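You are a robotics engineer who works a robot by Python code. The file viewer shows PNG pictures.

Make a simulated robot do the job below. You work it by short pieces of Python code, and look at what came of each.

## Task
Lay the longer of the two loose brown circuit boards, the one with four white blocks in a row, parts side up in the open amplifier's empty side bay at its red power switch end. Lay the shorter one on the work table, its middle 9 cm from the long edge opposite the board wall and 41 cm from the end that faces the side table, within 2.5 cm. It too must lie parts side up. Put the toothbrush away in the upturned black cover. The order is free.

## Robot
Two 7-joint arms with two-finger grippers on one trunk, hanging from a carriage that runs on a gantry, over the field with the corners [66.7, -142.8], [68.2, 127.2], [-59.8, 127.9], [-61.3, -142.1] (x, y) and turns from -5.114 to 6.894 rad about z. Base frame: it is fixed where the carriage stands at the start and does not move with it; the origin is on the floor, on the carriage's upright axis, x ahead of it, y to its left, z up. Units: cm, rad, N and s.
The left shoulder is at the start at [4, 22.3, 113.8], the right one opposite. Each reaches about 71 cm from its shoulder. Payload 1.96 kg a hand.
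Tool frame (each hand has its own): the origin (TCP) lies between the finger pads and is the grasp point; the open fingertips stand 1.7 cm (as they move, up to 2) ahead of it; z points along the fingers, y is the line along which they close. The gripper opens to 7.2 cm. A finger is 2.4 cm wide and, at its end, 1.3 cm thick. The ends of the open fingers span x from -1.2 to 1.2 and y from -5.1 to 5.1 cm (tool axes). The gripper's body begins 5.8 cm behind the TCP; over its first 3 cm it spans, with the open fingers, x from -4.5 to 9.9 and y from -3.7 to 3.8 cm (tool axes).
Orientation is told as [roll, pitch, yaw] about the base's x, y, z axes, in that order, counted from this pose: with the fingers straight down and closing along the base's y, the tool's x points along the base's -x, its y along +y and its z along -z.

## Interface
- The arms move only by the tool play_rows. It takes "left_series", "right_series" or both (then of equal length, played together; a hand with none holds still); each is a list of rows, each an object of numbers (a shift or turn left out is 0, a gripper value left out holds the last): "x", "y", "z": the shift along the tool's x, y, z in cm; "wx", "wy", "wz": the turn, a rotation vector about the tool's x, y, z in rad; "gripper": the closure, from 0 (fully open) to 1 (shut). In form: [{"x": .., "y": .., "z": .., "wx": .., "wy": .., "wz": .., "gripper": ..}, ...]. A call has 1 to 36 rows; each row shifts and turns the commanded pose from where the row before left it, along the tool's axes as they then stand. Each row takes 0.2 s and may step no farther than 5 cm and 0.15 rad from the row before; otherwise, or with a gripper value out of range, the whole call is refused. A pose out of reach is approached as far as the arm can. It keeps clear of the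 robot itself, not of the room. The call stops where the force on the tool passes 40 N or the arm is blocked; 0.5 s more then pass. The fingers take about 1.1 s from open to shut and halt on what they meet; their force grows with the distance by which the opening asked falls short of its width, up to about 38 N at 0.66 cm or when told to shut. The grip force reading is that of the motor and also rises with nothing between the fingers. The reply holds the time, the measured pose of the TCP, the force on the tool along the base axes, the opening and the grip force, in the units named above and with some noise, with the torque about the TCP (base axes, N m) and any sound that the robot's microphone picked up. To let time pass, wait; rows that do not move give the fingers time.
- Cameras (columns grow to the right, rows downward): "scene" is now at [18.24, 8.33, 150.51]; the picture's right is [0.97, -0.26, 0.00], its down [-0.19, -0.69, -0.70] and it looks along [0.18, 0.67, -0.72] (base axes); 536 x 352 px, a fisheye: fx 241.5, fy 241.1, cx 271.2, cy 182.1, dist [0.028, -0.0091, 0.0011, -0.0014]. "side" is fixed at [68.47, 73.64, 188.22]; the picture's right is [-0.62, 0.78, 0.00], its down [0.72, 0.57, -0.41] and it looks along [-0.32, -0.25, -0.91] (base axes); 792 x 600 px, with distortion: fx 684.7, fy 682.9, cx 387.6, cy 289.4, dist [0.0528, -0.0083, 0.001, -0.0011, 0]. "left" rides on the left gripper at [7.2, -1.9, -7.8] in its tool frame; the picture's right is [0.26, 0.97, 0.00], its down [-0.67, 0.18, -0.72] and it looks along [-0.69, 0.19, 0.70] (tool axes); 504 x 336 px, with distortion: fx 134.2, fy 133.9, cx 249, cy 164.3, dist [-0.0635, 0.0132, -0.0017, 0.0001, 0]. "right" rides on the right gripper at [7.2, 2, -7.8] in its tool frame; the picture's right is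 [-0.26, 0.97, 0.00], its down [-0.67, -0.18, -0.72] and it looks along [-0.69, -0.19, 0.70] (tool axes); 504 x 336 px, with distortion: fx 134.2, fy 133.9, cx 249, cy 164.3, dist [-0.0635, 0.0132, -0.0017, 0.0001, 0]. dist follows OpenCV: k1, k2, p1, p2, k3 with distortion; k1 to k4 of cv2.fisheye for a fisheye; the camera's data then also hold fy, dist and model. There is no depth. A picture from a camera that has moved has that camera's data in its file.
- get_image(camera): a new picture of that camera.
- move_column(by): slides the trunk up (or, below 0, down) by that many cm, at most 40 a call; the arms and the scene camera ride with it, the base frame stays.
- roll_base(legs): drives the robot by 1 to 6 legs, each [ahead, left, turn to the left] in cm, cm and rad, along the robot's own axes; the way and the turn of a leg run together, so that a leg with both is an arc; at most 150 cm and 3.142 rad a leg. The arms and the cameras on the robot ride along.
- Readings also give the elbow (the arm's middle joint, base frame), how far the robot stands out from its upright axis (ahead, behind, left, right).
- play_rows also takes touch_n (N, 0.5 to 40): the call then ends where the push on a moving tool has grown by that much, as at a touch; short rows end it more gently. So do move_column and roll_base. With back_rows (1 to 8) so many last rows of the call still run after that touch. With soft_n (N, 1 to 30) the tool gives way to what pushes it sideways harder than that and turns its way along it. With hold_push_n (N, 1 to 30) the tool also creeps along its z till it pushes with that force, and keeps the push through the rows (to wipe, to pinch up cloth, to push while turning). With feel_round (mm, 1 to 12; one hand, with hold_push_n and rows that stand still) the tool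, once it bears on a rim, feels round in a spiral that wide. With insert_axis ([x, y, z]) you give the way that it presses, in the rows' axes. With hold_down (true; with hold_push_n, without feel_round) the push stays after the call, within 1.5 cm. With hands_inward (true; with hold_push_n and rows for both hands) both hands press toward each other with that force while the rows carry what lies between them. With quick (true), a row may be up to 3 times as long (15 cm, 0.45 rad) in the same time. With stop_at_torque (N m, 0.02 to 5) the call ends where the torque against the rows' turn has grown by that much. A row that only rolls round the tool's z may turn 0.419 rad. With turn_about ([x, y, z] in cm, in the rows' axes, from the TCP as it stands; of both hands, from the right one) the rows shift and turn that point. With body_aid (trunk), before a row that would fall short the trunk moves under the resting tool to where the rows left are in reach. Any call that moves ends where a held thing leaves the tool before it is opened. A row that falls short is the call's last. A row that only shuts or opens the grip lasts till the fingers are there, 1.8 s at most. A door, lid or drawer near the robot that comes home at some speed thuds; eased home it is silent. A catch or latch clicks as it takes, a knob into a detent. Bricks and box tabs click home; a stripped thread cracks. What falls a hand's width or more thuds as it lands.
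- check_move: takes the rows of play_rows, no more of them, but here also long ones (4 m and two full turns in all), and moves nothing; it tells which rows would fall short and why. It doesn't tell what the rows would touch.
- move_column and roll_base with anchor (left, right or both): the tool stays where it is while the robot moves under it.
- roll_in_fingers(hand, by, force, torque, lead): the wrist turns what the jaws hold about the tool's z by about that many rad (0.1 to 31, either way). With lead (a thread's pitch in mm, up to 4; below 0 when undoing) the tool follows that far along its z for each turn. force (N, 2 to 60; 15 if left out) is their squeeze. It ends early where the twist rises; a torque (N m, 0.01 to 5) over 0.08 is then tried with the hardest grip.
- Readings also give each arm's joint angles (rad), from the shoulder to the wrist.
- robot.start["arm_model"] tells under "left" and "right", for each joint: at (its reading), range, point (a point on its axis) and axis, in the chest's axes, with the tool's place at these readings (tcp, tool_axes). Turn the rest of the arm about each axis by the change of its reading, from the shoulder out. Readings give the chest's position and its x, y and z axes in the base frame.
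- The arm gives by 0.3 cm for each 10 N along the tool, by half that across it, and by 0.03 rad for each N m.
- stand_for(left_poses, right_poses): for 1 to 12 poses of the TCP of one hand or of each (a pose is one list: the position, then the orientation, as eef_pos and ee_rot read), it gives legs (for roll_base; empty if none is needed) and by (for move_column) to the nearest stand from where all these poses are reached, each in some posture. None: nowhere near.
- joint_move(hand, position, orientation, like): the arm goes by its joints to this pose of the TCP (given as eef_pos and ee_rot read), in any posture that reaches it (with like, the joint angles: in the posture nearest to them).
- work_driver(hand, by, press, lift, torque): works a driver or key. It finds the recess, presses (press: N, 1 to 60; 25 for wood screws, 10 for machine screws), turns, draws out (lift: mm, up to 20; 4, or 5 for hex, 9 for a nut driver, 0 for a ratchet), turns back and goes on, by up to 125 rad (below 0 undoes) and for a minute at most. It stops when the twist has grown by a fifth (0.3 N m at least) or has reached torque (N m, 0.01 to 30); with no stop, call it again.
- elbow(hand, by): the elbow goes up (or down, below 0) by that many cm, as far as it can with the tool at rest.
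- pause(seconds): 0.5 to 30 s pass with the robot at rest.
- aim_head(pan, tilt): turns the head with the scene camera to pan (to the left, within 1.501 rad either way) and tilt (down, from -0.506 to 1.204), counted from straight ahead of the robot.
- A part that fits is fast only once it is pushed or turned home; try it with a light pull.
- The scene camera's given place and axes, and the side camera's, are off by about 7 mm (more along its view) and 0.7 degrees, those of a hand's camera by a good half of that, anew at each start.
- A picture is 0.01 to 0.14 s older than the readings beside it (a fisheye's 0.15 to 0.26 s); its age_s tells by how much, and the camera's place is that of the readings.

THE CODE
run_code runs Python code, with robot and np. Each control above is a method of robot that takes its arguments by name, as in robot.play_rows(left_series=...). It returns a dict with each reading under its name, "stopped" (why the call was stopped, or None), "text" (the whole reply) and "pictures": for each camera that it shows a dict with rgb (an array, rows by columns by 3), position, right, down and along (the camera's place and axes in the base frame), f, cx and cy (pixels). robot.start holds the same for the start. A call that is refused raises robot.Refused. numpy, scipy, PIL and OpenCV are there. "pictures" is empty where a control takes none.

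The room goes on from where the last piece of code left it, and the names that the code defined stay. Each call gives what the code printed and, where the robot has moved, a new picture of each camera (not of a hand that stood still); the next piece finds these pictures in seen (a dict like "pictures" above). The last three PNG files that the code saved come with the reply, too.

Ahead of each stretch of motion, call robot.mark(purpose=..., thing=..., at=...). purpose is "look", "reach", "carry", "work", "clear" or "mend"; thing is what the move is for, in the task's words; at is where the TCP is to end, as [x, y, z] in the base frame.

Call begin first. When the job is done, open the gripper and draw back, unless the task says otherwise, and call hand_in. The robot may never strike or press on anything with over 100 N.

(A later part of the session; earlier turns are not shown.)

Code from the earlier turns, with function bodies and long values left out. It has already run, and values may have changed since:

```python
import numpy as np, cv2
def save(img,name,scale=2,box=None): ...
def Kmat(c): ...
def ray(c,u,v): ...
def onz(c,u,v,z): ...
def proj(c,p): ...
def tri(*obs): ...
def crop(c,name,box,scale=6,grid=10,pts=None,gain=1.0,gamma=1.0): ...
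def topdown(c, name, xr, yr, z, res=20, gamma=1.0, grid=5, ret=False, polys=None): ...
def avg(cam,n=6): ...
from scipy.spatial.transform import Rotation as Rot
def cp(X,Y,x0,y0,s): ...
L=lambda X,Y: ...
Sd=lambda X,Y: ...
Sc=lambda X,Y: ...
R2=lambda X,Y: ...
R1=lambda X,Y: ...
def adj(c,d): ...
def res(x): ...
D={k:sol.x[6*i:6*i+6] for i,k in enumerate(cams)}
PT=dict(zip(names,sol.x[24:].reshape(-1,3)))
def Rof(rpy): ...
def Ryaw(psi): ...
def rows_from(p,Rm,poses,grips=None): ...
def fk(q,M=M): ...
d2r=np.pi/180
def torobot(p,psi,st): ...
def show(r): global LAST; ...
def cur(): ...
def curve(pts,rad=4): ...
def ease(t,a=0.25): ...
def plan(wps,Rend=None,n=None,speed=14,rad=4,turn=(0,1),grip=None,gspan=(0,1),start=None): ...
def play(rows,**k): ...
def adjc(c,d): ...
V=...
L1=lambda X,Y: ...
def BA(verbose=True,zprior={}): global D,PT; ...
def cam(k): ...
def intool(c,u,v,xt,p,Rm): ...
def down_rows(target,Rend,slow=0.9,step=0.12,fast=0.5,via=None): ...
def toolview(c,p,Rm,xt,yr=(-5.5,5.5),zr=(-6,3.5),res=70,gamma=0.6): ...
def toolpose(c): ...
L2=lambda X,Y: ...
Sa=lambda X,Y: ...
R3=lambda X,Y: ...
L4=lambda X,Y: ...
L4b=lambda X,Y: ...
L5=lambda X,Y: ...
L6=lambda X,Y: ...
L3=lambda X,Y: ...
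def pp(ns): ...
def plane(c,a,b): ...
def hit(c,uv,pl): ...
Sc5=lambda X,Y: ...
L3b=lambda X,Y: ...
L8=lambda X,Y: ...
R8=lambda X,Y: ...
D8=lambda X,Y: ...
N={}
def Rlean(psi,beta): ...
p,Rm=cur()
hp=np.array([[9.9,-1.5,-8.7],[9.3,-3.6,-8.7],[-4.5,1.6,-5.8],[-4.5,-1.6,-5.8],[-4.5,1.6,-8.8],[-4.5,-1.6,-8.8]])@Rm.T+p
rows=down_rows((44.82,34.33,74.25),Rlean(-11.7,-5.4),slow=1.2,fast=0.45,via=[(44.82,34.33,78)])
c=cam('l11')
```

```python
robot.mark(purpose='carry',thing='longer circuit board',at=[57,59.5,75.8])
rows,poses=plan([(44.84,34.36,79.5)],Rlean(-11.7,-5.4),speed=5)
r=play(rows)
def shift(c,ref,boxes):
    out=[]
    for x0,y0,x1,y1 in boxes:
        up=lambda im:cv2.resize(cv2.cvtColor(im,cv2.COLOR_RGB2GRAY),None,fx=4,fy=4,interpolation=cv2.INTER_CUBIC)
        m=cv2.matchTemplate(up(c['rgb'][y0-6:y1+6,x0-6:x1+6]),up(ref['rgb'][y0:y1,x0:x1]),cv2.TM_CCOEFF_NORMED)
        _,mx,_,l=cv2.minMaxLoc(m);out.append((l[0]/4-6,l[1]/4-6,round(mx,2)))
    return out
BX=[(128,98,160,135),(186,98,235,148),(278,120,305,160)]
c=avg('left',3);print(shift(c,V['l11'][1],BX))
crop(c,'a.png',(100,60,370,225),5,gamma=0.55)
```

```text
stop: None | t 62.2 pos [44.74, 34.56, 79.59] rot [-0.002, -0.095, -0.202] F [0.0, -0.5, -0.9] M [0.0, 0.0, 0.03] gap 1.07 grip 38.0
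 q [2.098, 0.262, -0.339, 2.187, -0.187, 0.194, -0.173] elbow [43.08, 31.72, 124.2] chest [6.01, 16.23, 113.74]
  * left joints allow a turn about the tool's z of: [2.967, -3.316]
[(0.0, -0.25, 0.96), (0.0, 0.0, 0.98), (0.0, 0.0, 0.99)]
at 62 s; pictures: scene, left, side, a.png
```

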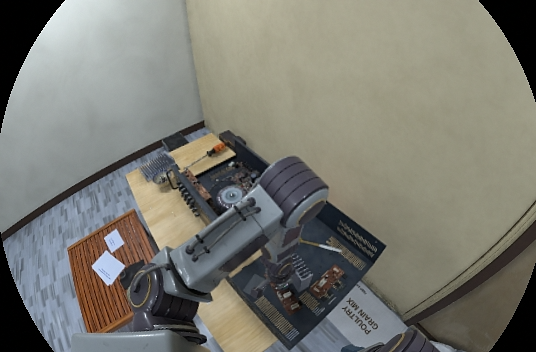

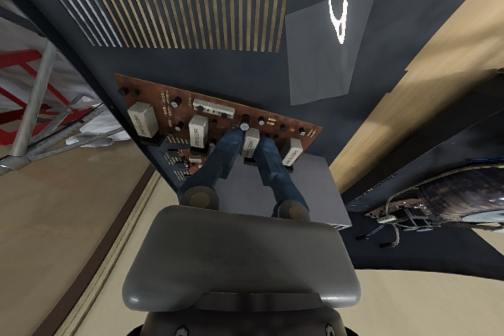

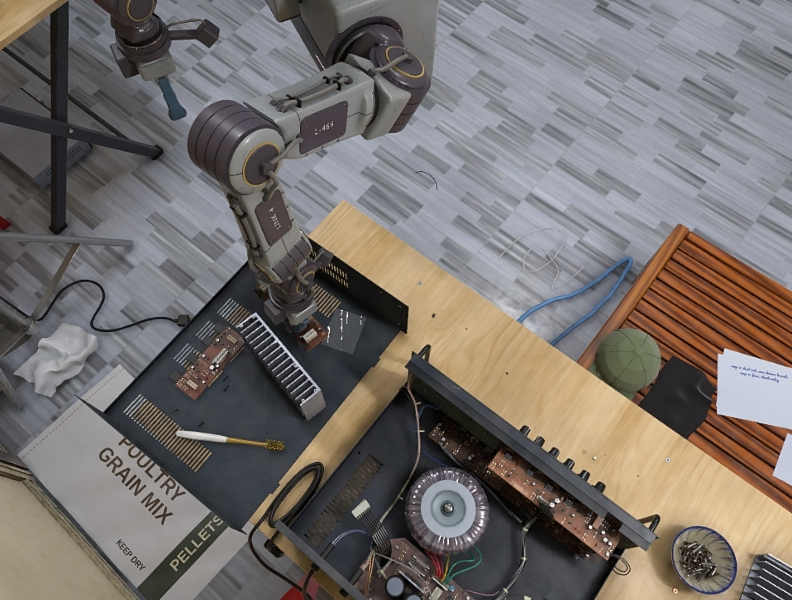

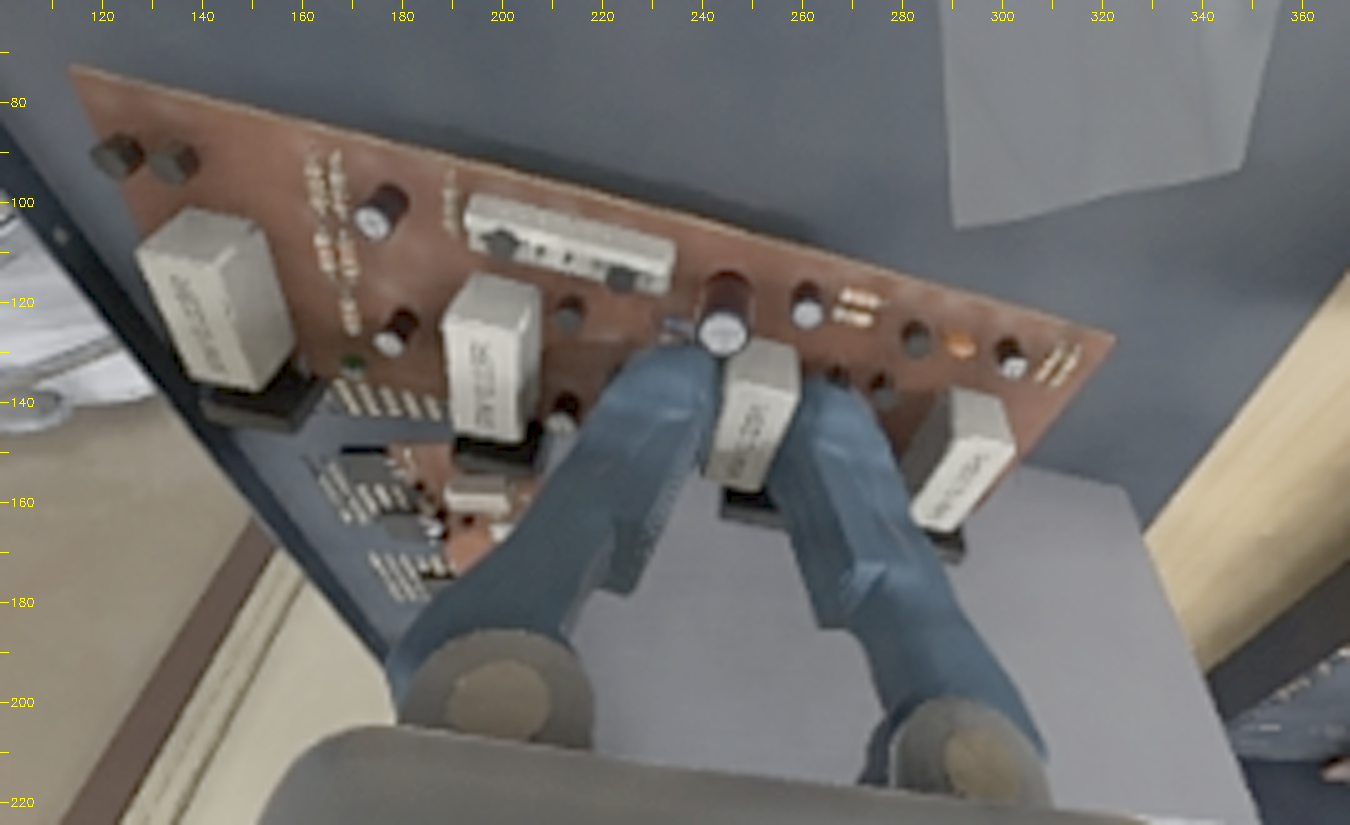

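```python
rows,poses=plan([(44.8,34.8,87),(57.2,58.6,87),(57.2,58.6,82.2)],Rlean(-90,-5.4),rad=[2.5,3],speed=11,turn=(0.22,0.88))
print(len(rows),robot.check_move(left_series=rows)['text'])
bc=np.array([[3.2,-10,2.1],[-1.9,-10,2.6],[-1.9,5.7,2.6],[3.2,5.7,2.1]])
print('min x of board',min((bc@Q.T+p)[:,0].min() for p,Q in poses))
r=play(rows)
V['l12']=('left',avg('left',4));c=cam('l12');print(shift(c,V['l11'][1],BX))
p,Rm=cur();print((bc@Rm.T+p).round(2))
crop(c,'a.png',(60,0,460,240),3.6,gamma=0.5,pts=proj(c,[[x,55.72,75.4] for x in(45,50,55,60,65,70)]+[PT['conn']]))
d=adjc(avg('side',3),D['side']);crop(d,'b.png',(260,330,500,600),4,gamma=0.6,pts=proj(d,bc@Rm.T+p))
```

```text
23 every row is in reach
min x of board 39.80687682311323
stop: None | t 67.1 pos [57.49, 58.47, 82.2] rot [-0.003, -0.094, -1.572] F [-0.8, 0.0, -0.3] M [0.04, -0.01, -0.03] gap 1.07 grip 37.8
 q [1.89, 0.887, -0.658, 1.021, -0.651, -0.71, -1.691] elbow [41.83, 47.43, 116.43] chest [6.01, 16.23, 113.74]
  * left joints allow a turn about the tool's z of: [2.269, -6.109]
[(-0.25, -0.25, 0.85), (-0.25, 0.0, 0.89), (-0.25, -0.25, 0.94)]
[[47.49 61.47 79.84]
 [47.48 56.35 79.82]
 [63.18 56.33 79.77]
 [63.19 61.45 79.79]]
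at 67 s; pictures: scene, left, side, a.png, b.png
```

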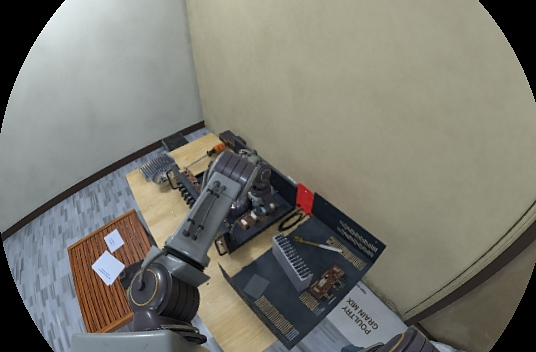

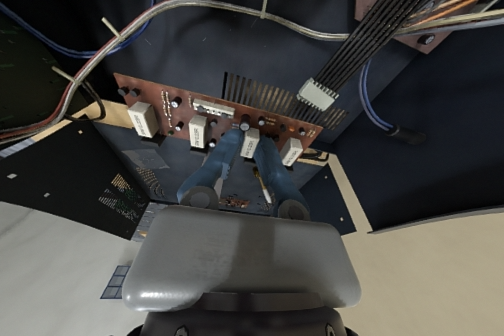

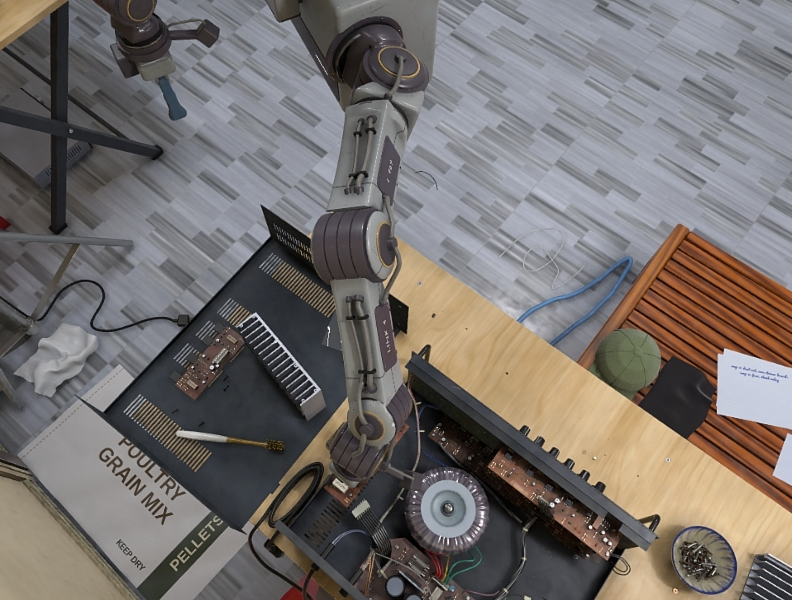

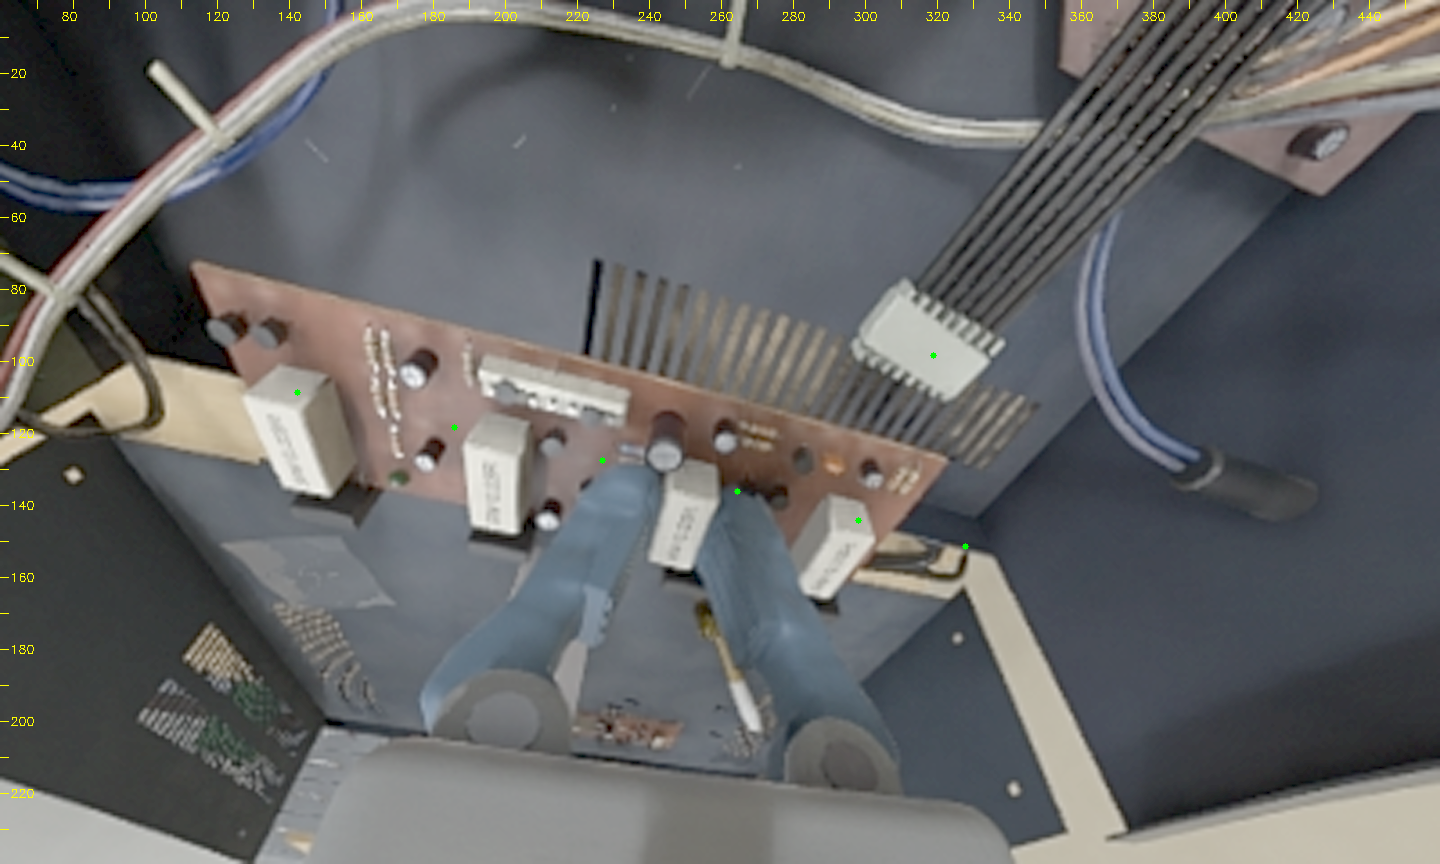

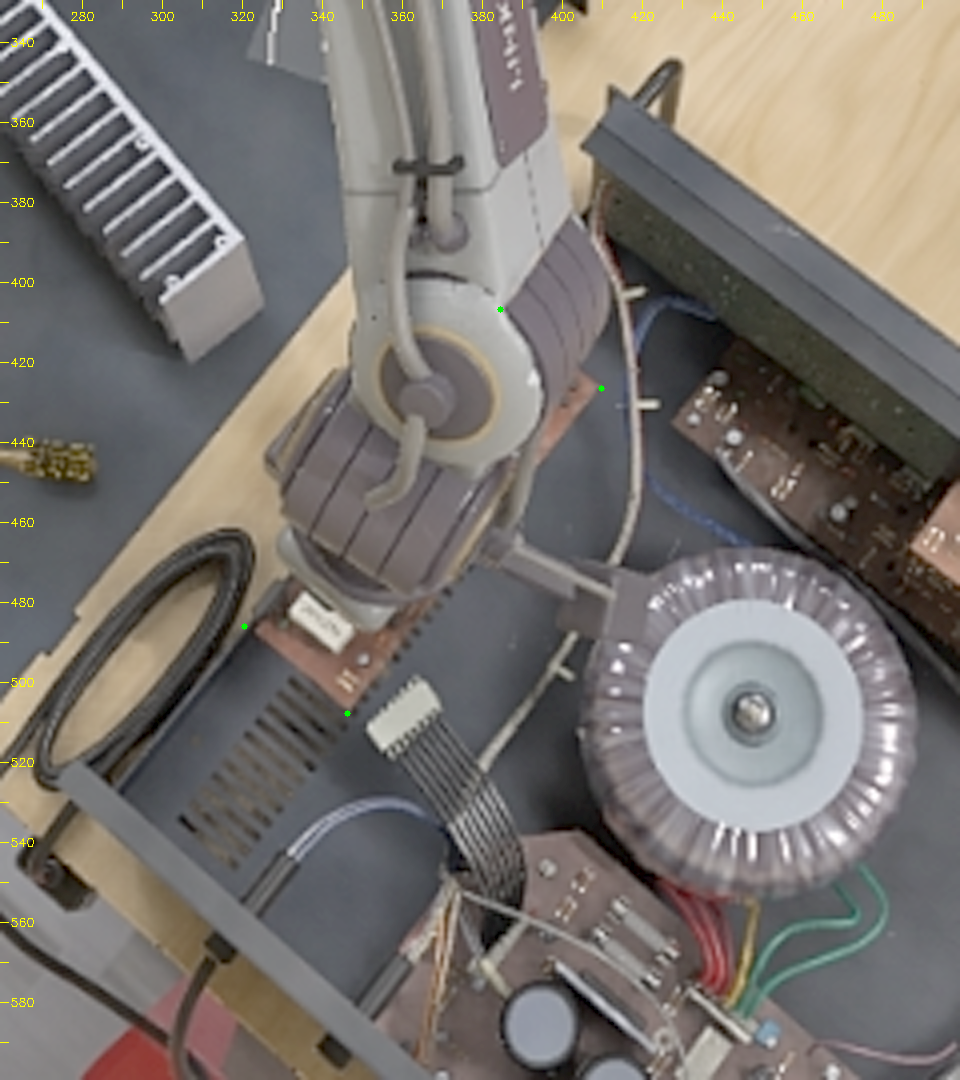

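```python
robot.mark(purpose='carry',thing='longer circuit board',at=[57.6,59.8,75.8])
rows=down_rows((57.6,59.8,75.2),Rlean(-90,-5.4),slow=1.2,fast=0.48,via=[(57.55,58.6,79.4),(57.6,59.8,77.3)])
r=play(rows,touch_n=2.5)
c=adjc(avg('left',4),D['left']);print(shift(c,V['l11'][1],BX))
p,Rm=cur();print((bc@Rm.T+p).round(2))
crop(c,'a.png',(60,0,460,240),3.6,gamma=0.5)
d=adjc(avg('scene',4),D['scene']);crop(d,'b.png',(205,170,320,270),10,gamma=0.5,pts=proj(d,bc@Rm.T+p))
```

```text
stop: stopped in row 22 (left hand): the force on the tool changed by as much as was asked; the commanded pose now lies on the row's line, as far along as the tool got | t 72.0 pos [57.58, 59.77, 75.6] rot [0.002, -0.091, -1.57] F [-0.3, -0.4, 0.1] M [-0.03, -0.02, -0.01] gap 1.07 grip 38.3
 q [1.438, 1.009, -0.201, 0.682, -0.565, -0.784, -1.716] elbow [40.19, 49.15, 109.31] chest [6.02, 16.24, 113.74]
  * left joints allow a turn about the tool's z of: [1.571, -6.109]
  * stopped in row 22 (left hand): the force on the tool changed by as much as was asked; the commanded pose now lies on the row's line, as far along as the tool got
[(-0.5, -0.25, 0.9), (-0.25, 0.0, 0.88), (-0.75, 0.0, 0.93)]
[[47.58 62.76 73.2 ]
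 [47.59 57.63 73.16]
 [63.29 57.65 73.19]
 [63.28 62.77 73.23]]
at 72 s; pictures: scene, left, side, a.png, b.png
```

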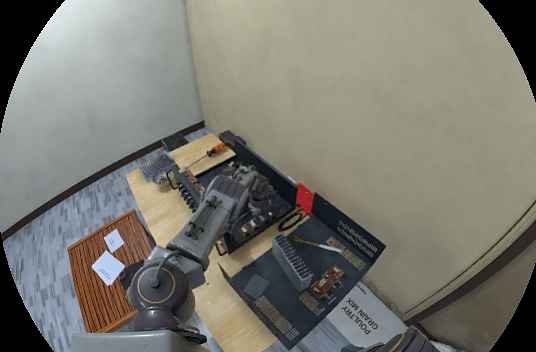

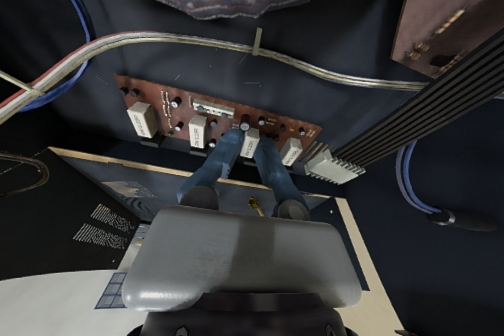

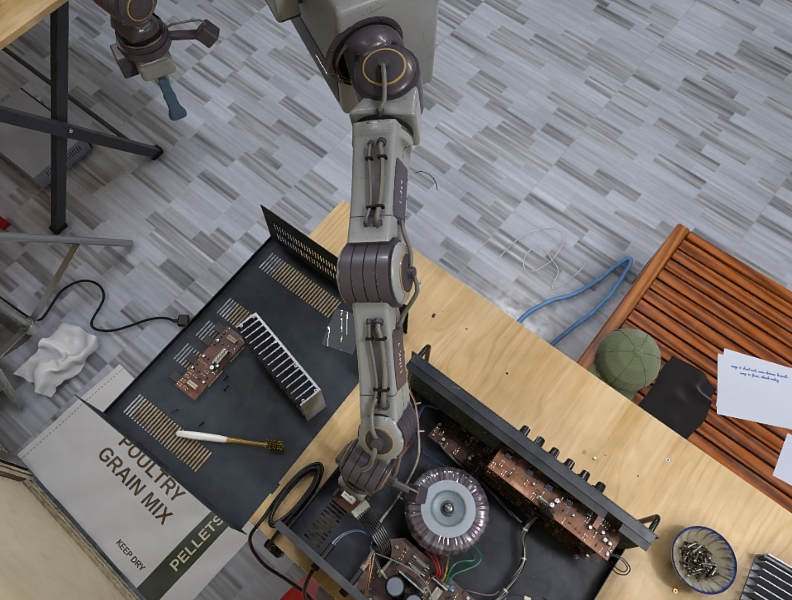

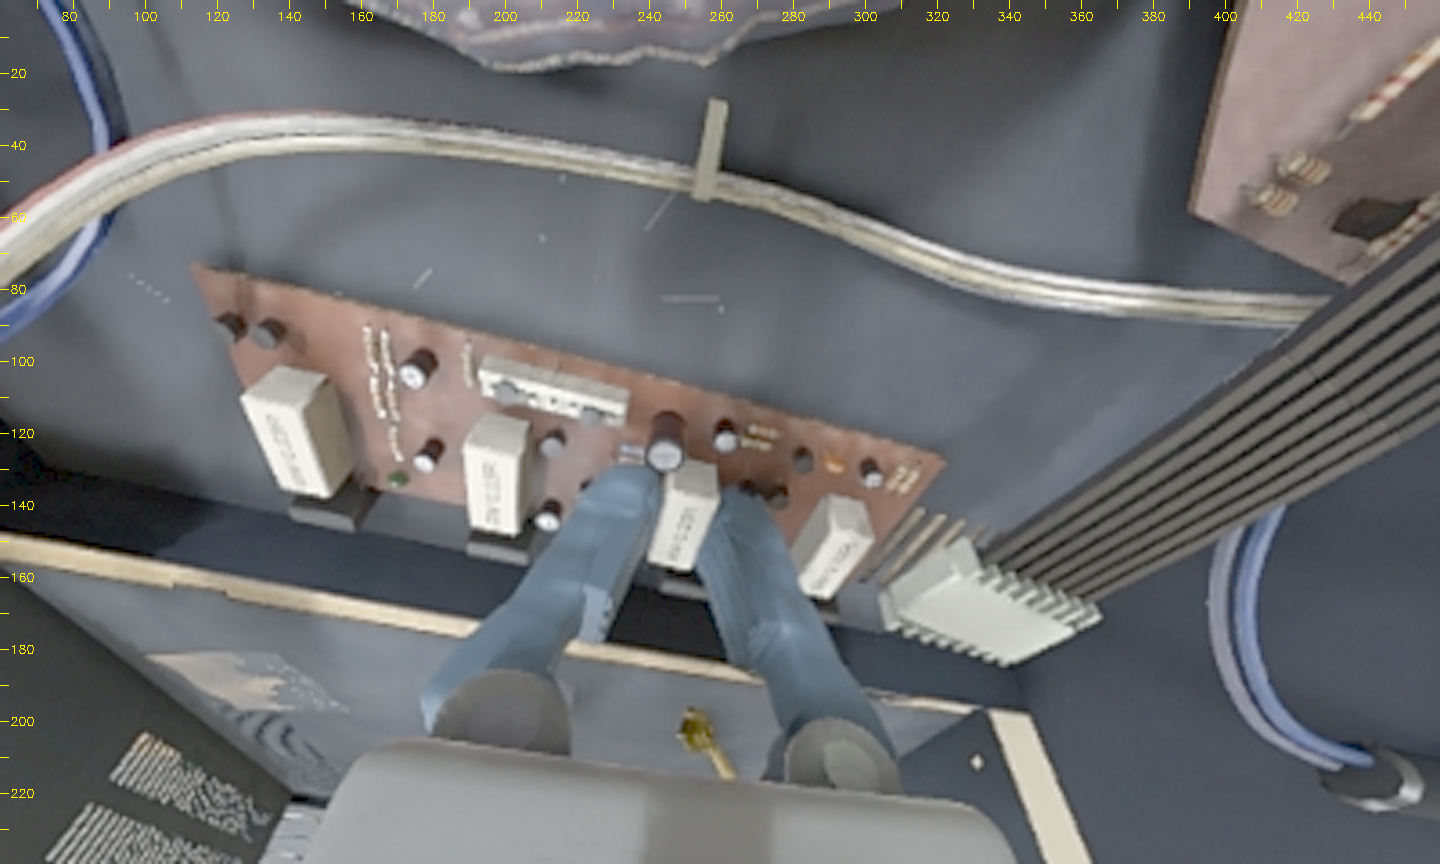

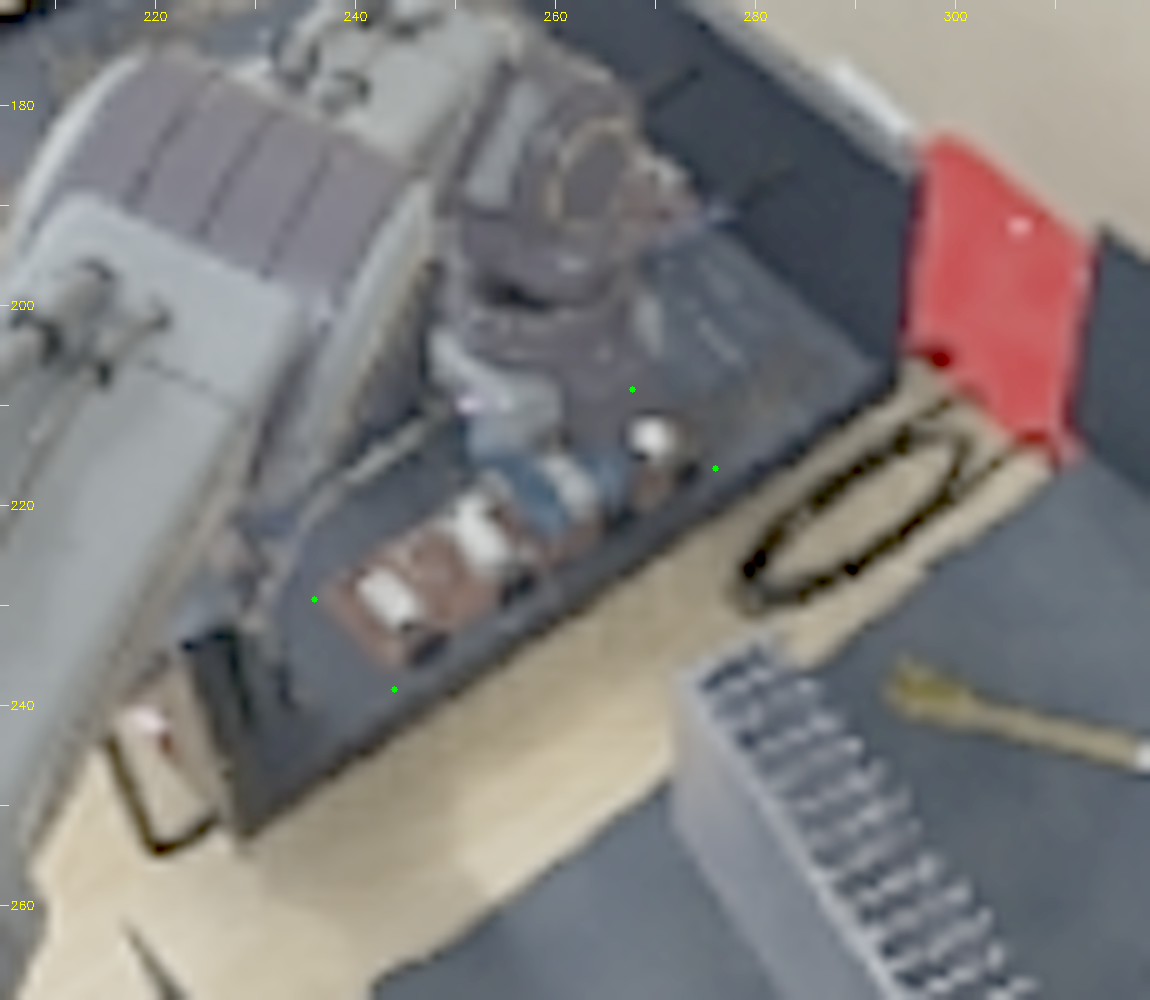

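```python
L8w=lambda X,Y:(cam('l8'),*cp(X,Y,60,0,3.6))
print(tri((cam('side'),*Sa(225,938)),(cam('r3'),*R3(553,709)),L8w(203,140),(cam('l4'),*L4b(535,595))))
for k in('S--','S-+','S++','S+-'): print(k,PT[k].round(2))
robot.mark(purpose='clear',thing='longer circuit board',at=[57.5,59.7,78.5])
p,Rm=cur()
poses=[(p+[0,0,dz],Rm) for dz in(0.03,0.12,0.25,0.5,1.3,2.8)]
r=play(rows_from(p,Rm,poses,[0.84,0.74,0.7,None,None,None]))
if r['stopped'] is None:
    robot.mark(purpose='reach',thing='shorter circuit board',at=[63.6,26.7,74.5])
    rows,poses=plan([(57.5,59.3,88),(63.6,26.7,88),(63.6,26.7,78)],Ryaw(-88*d2r),rad=[3.5,7],speed=15,turn=(0.2,0.85))
    print(len(rows),robot.check_move(left_series=rows)['text'])
    r=play(rows)
V['l13']=('left',avg('left',6));c=cam('l13')
crop(c,'a.png',(100,50,330,200),6.5,gamma=0.55,pts=proj(c,[PT[k] for k in('S--','S-+','S++','S+-')]+[[63.6,26.7,73.3]]))
V['d13']=('side',avg('side',3));crop(cam('d13'),'b.png',(260,330,500,600),4,gamma=0.6)
```

```text
(array([63.63, 26.69, 73.36]), [0.04, 0.05, 0.08, 0.08])
S-- [52.   23.57 72.34]
S-+ [52.12 28.53 72.17]
S++ [65.35 28.74 72.54]
S+- [65.44 24.1  72.48]
stop: None | t 73.9 pos [57.6, 59.7, 78.41] rot [0.002, -0.091, -1.569] F [-0.1, -0.4, -0.3] M [0.02, 0.0, -0.01] gap 2.21 grip 0.1
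 q [1.646, 0.979, -0.428, 0.815, -0.623, -0.75, -1.689] elbow [41.12, 48.87, 112.27] chest [6.01, 16.24, 113.74]
  * left joints allow a turn about the tool's z of: [1.745, -6.283]
22 every row is in reach
stop: None | t 78.9 pos [63.39, 26.7, 78.03] rot [-0.001, 0.003, -1.54] F [-0.3, -0.3, 0.8] M [0.01, -0.01, -0.01] gap 2.21 grip 0.1
 q [1.702, 0.143, -0.358, 1.038, -0.415, -0.628, -1.033] elbow [44.24, 27.68, 114.43] chest [6.01, 16.24, 113.74]
  * left joints allow a turn about the tool's z of: [3.142, -5.934]
at 79 s; pictures: scene, left, side, a.png, b.png
```

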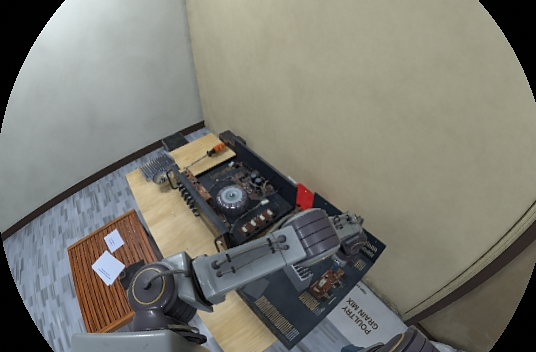

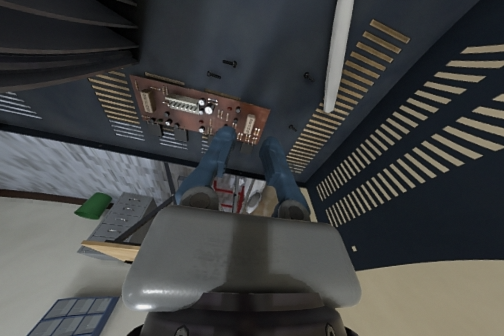

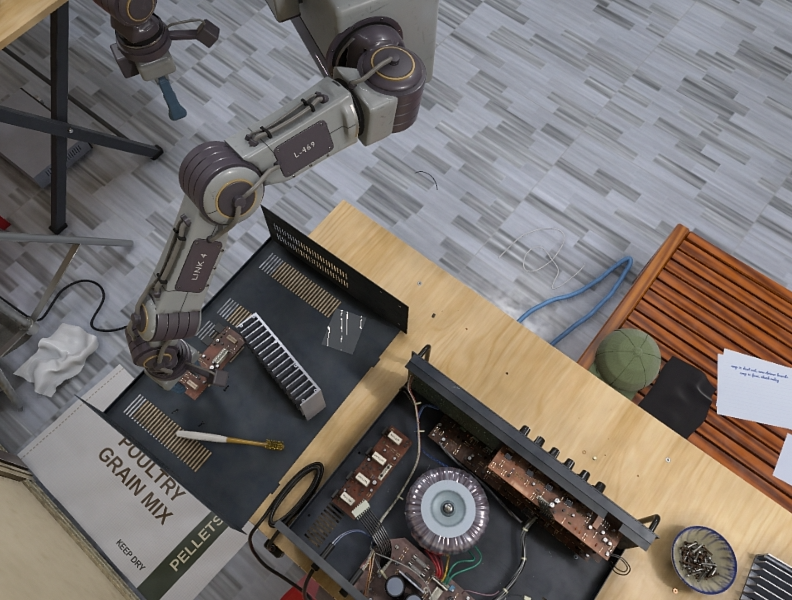

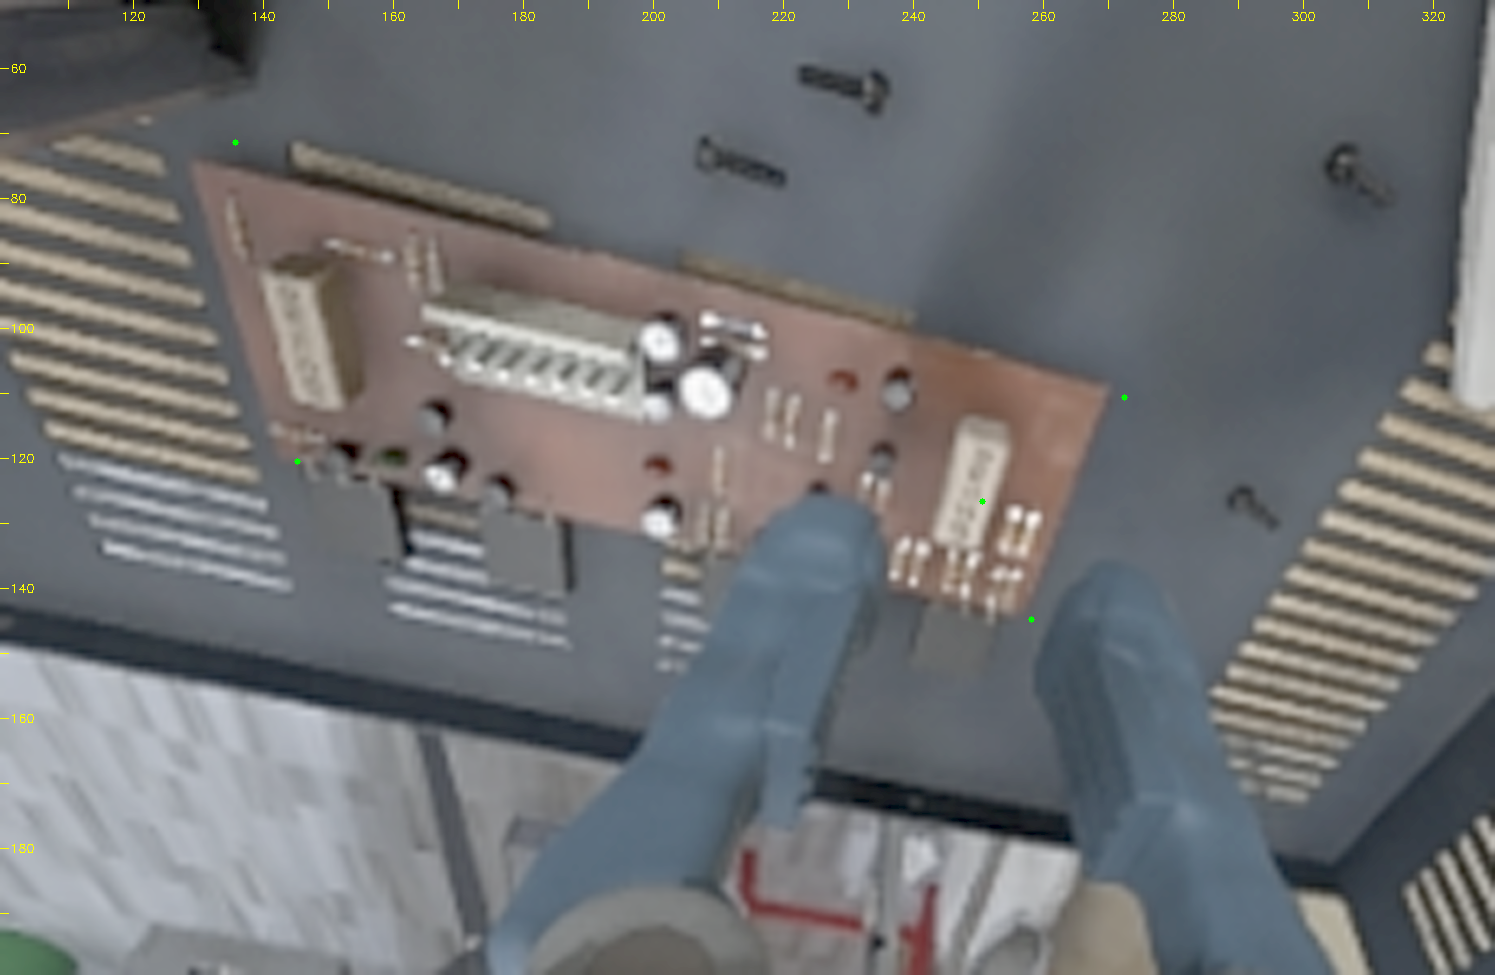

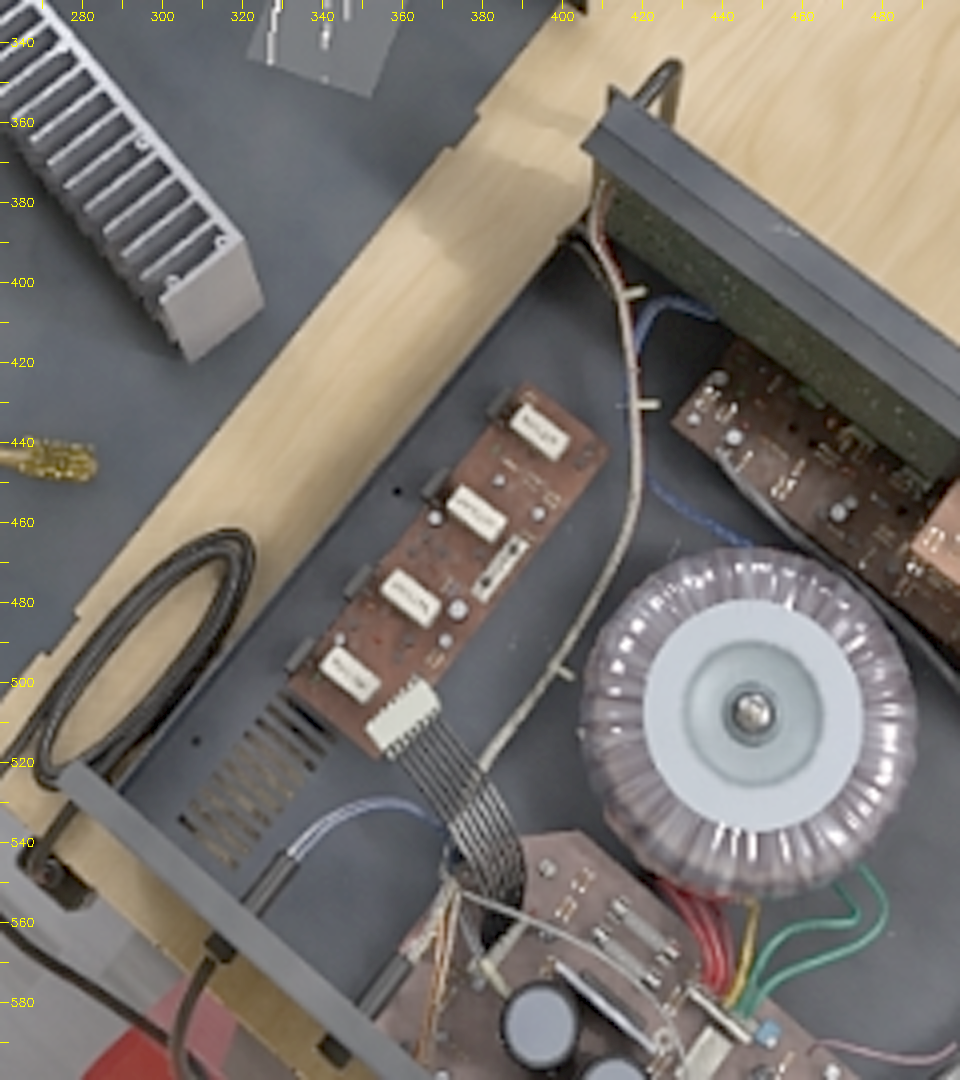

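```python
c=cam('l13');L13=lambda X,Y:cp(X,Y,100,50,6.5)
blk=onz(c,*L13(971,490),73.33)
cs=np.array([onz(c,*L13(*XY),72.55) for XY in[(192,160),(1111,385),(1020,612),(277,460)]])
print(blk.round(2),cs.round(2),np.arctan2(*(cs[1]-cs[0])[[1,0]])/d2r)
pt,_=toolpose(V['l13'][1]);p,Rm=cur();print(pt.round(2),p)
psiS=-90+np.arctan2(*(cs[1]-cs[0])[[1,0]])/d2r
tg=blk-pt+p
rows=down_rows((tg[0],tg[1]-0.05,74.15),Ryaw(psiS*d2r),slow=0.85,fast=0.45)
rows[0]['gripper']=0.75
r=play(rows,touch_n=2.5)
V['l14']=('left',avg('left',4));c=cam('l14')
crop(c,'a.png',(90,60,330,215),6,gamma=0.55)
```

```text
[63.36 26.87 73.33] [[51.71 28.29 72.55]
 [65.06 28.87 72.55]
 [65.14 24.24 72.55]
 [51.78 23.65 72.55]] 2.4714157170858124
[63.28 26.79 78.04] [63.39 26.7  78.03]
stop: stopped in row 15 (left hand): the force on the tool changed by as much as was asked; the commanded pose now lies on the row's line, as far along as the tool got | t 82.3 pos [63.48, 26.8, 74.47] rot [0.002, -0.002, -1.531] F [0.6, 0.1, 0.3] M [0.02, -0.01, 0.02] gap 1.81 grip 0.0
 q [1.567, 0.173, -0.314, 0.897, -0.394, -0.627, -1.019] elbow [44.32, 28.42, 111.0] chest [6.01, 16.24, 113.74]
  * left joints allow a turn about the tool's z of: [2.793, -5.411]
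  * stopped in row 15 (left hand): the force on the tool changed by as much as was asked; the commanded pose now lies on the row's line, as far along as the tool got
at 82 s; pictures: scene, left, side, a.png
```

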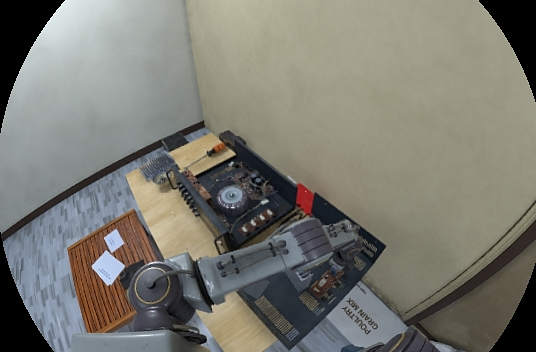

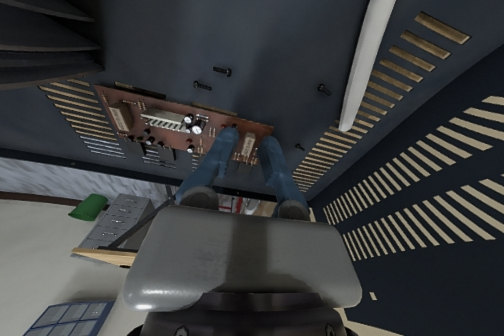

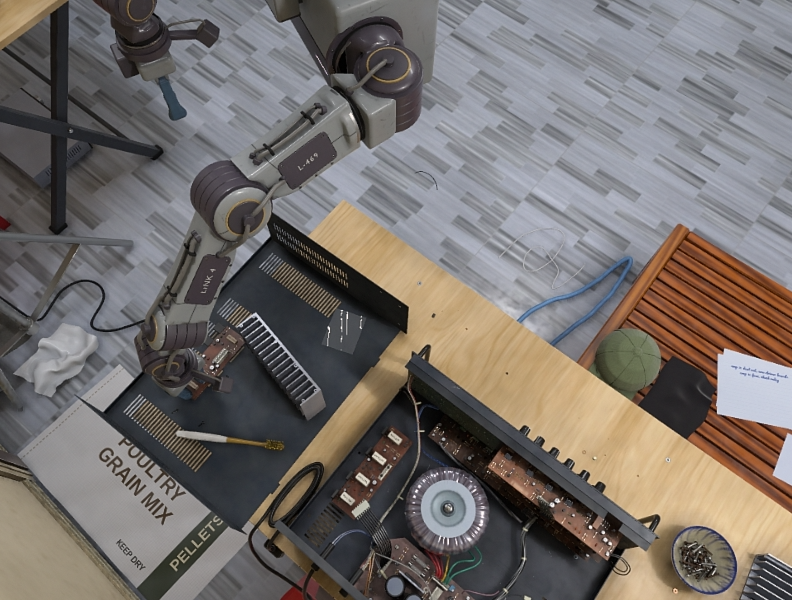

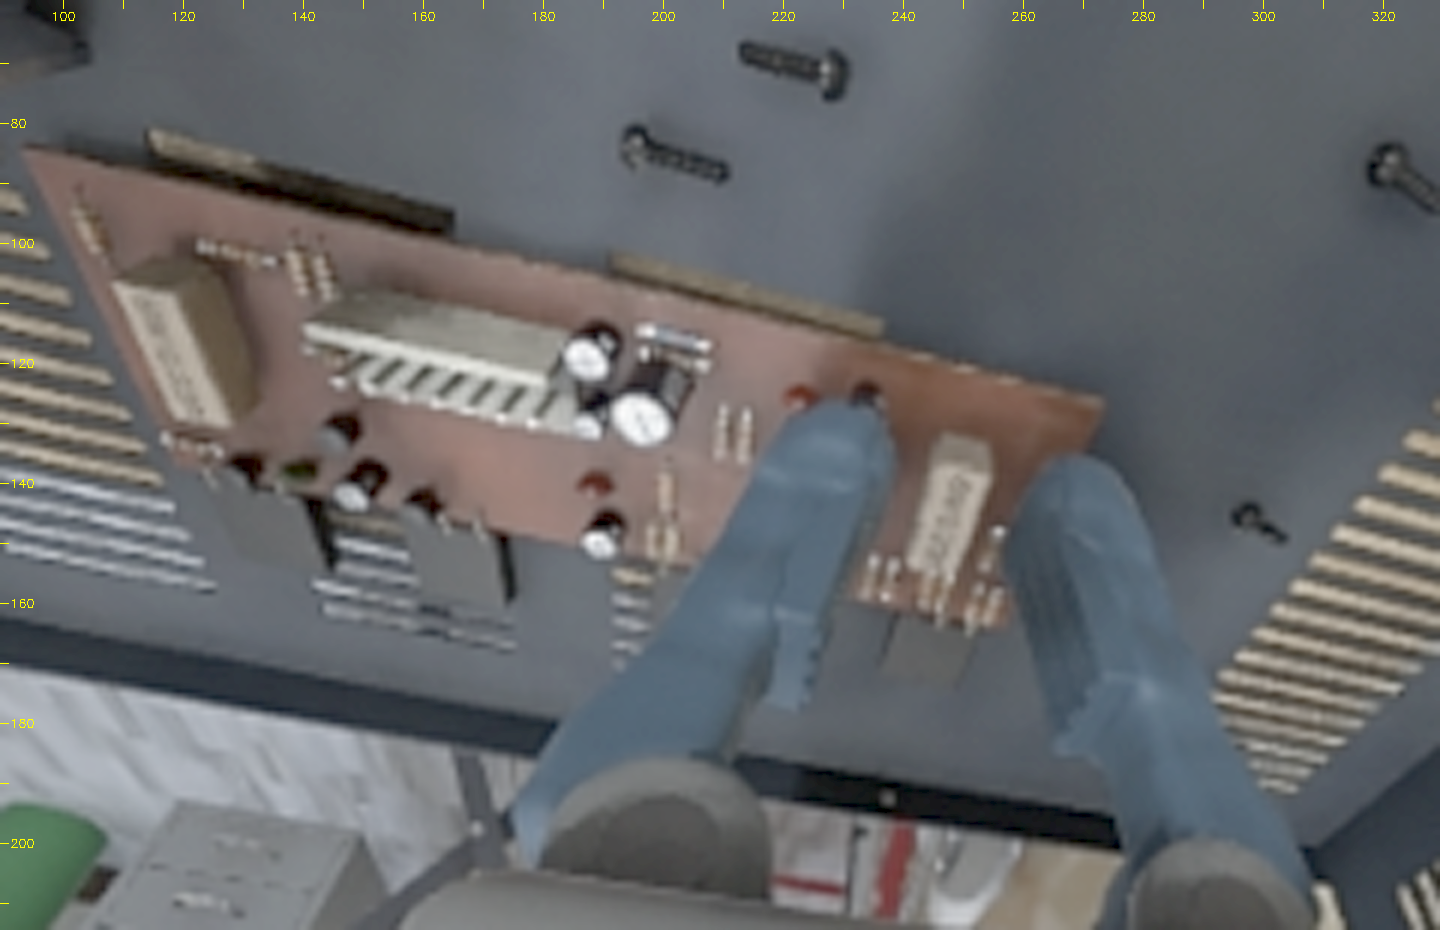

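```python
r=play([{'z':0.1,'gripper':0.81},{'z':0.1,'gripper':0.87},{'gripper':0.93},{'gripper':1.0}])
V['l15']=('left',avg('left',4));c=cam('l15')
crop(c,'a.png',(90,60,330,215),6,gamma=0.55)
```

```text
stop: None | t 87.9 pos [63.62, 26.76, 74.33] rot [0.002, -0.002, -1.531] F [-0.1, 0.0, 3.3] M [-0.03, 0.01, -0.01] gap 0.81 grip 5.6
 q [1.562, 0.175, -0.312, 0.89, -0.393, -0.628, -1.019] elbow [44.56, 28.56, 110.98] chest [6.02, 16.24, 113.74]
  * left joints allow a turn about the tool's z of: [2.793, -5.411]
at 88 s; pictures: scene, left, side, a.png
```

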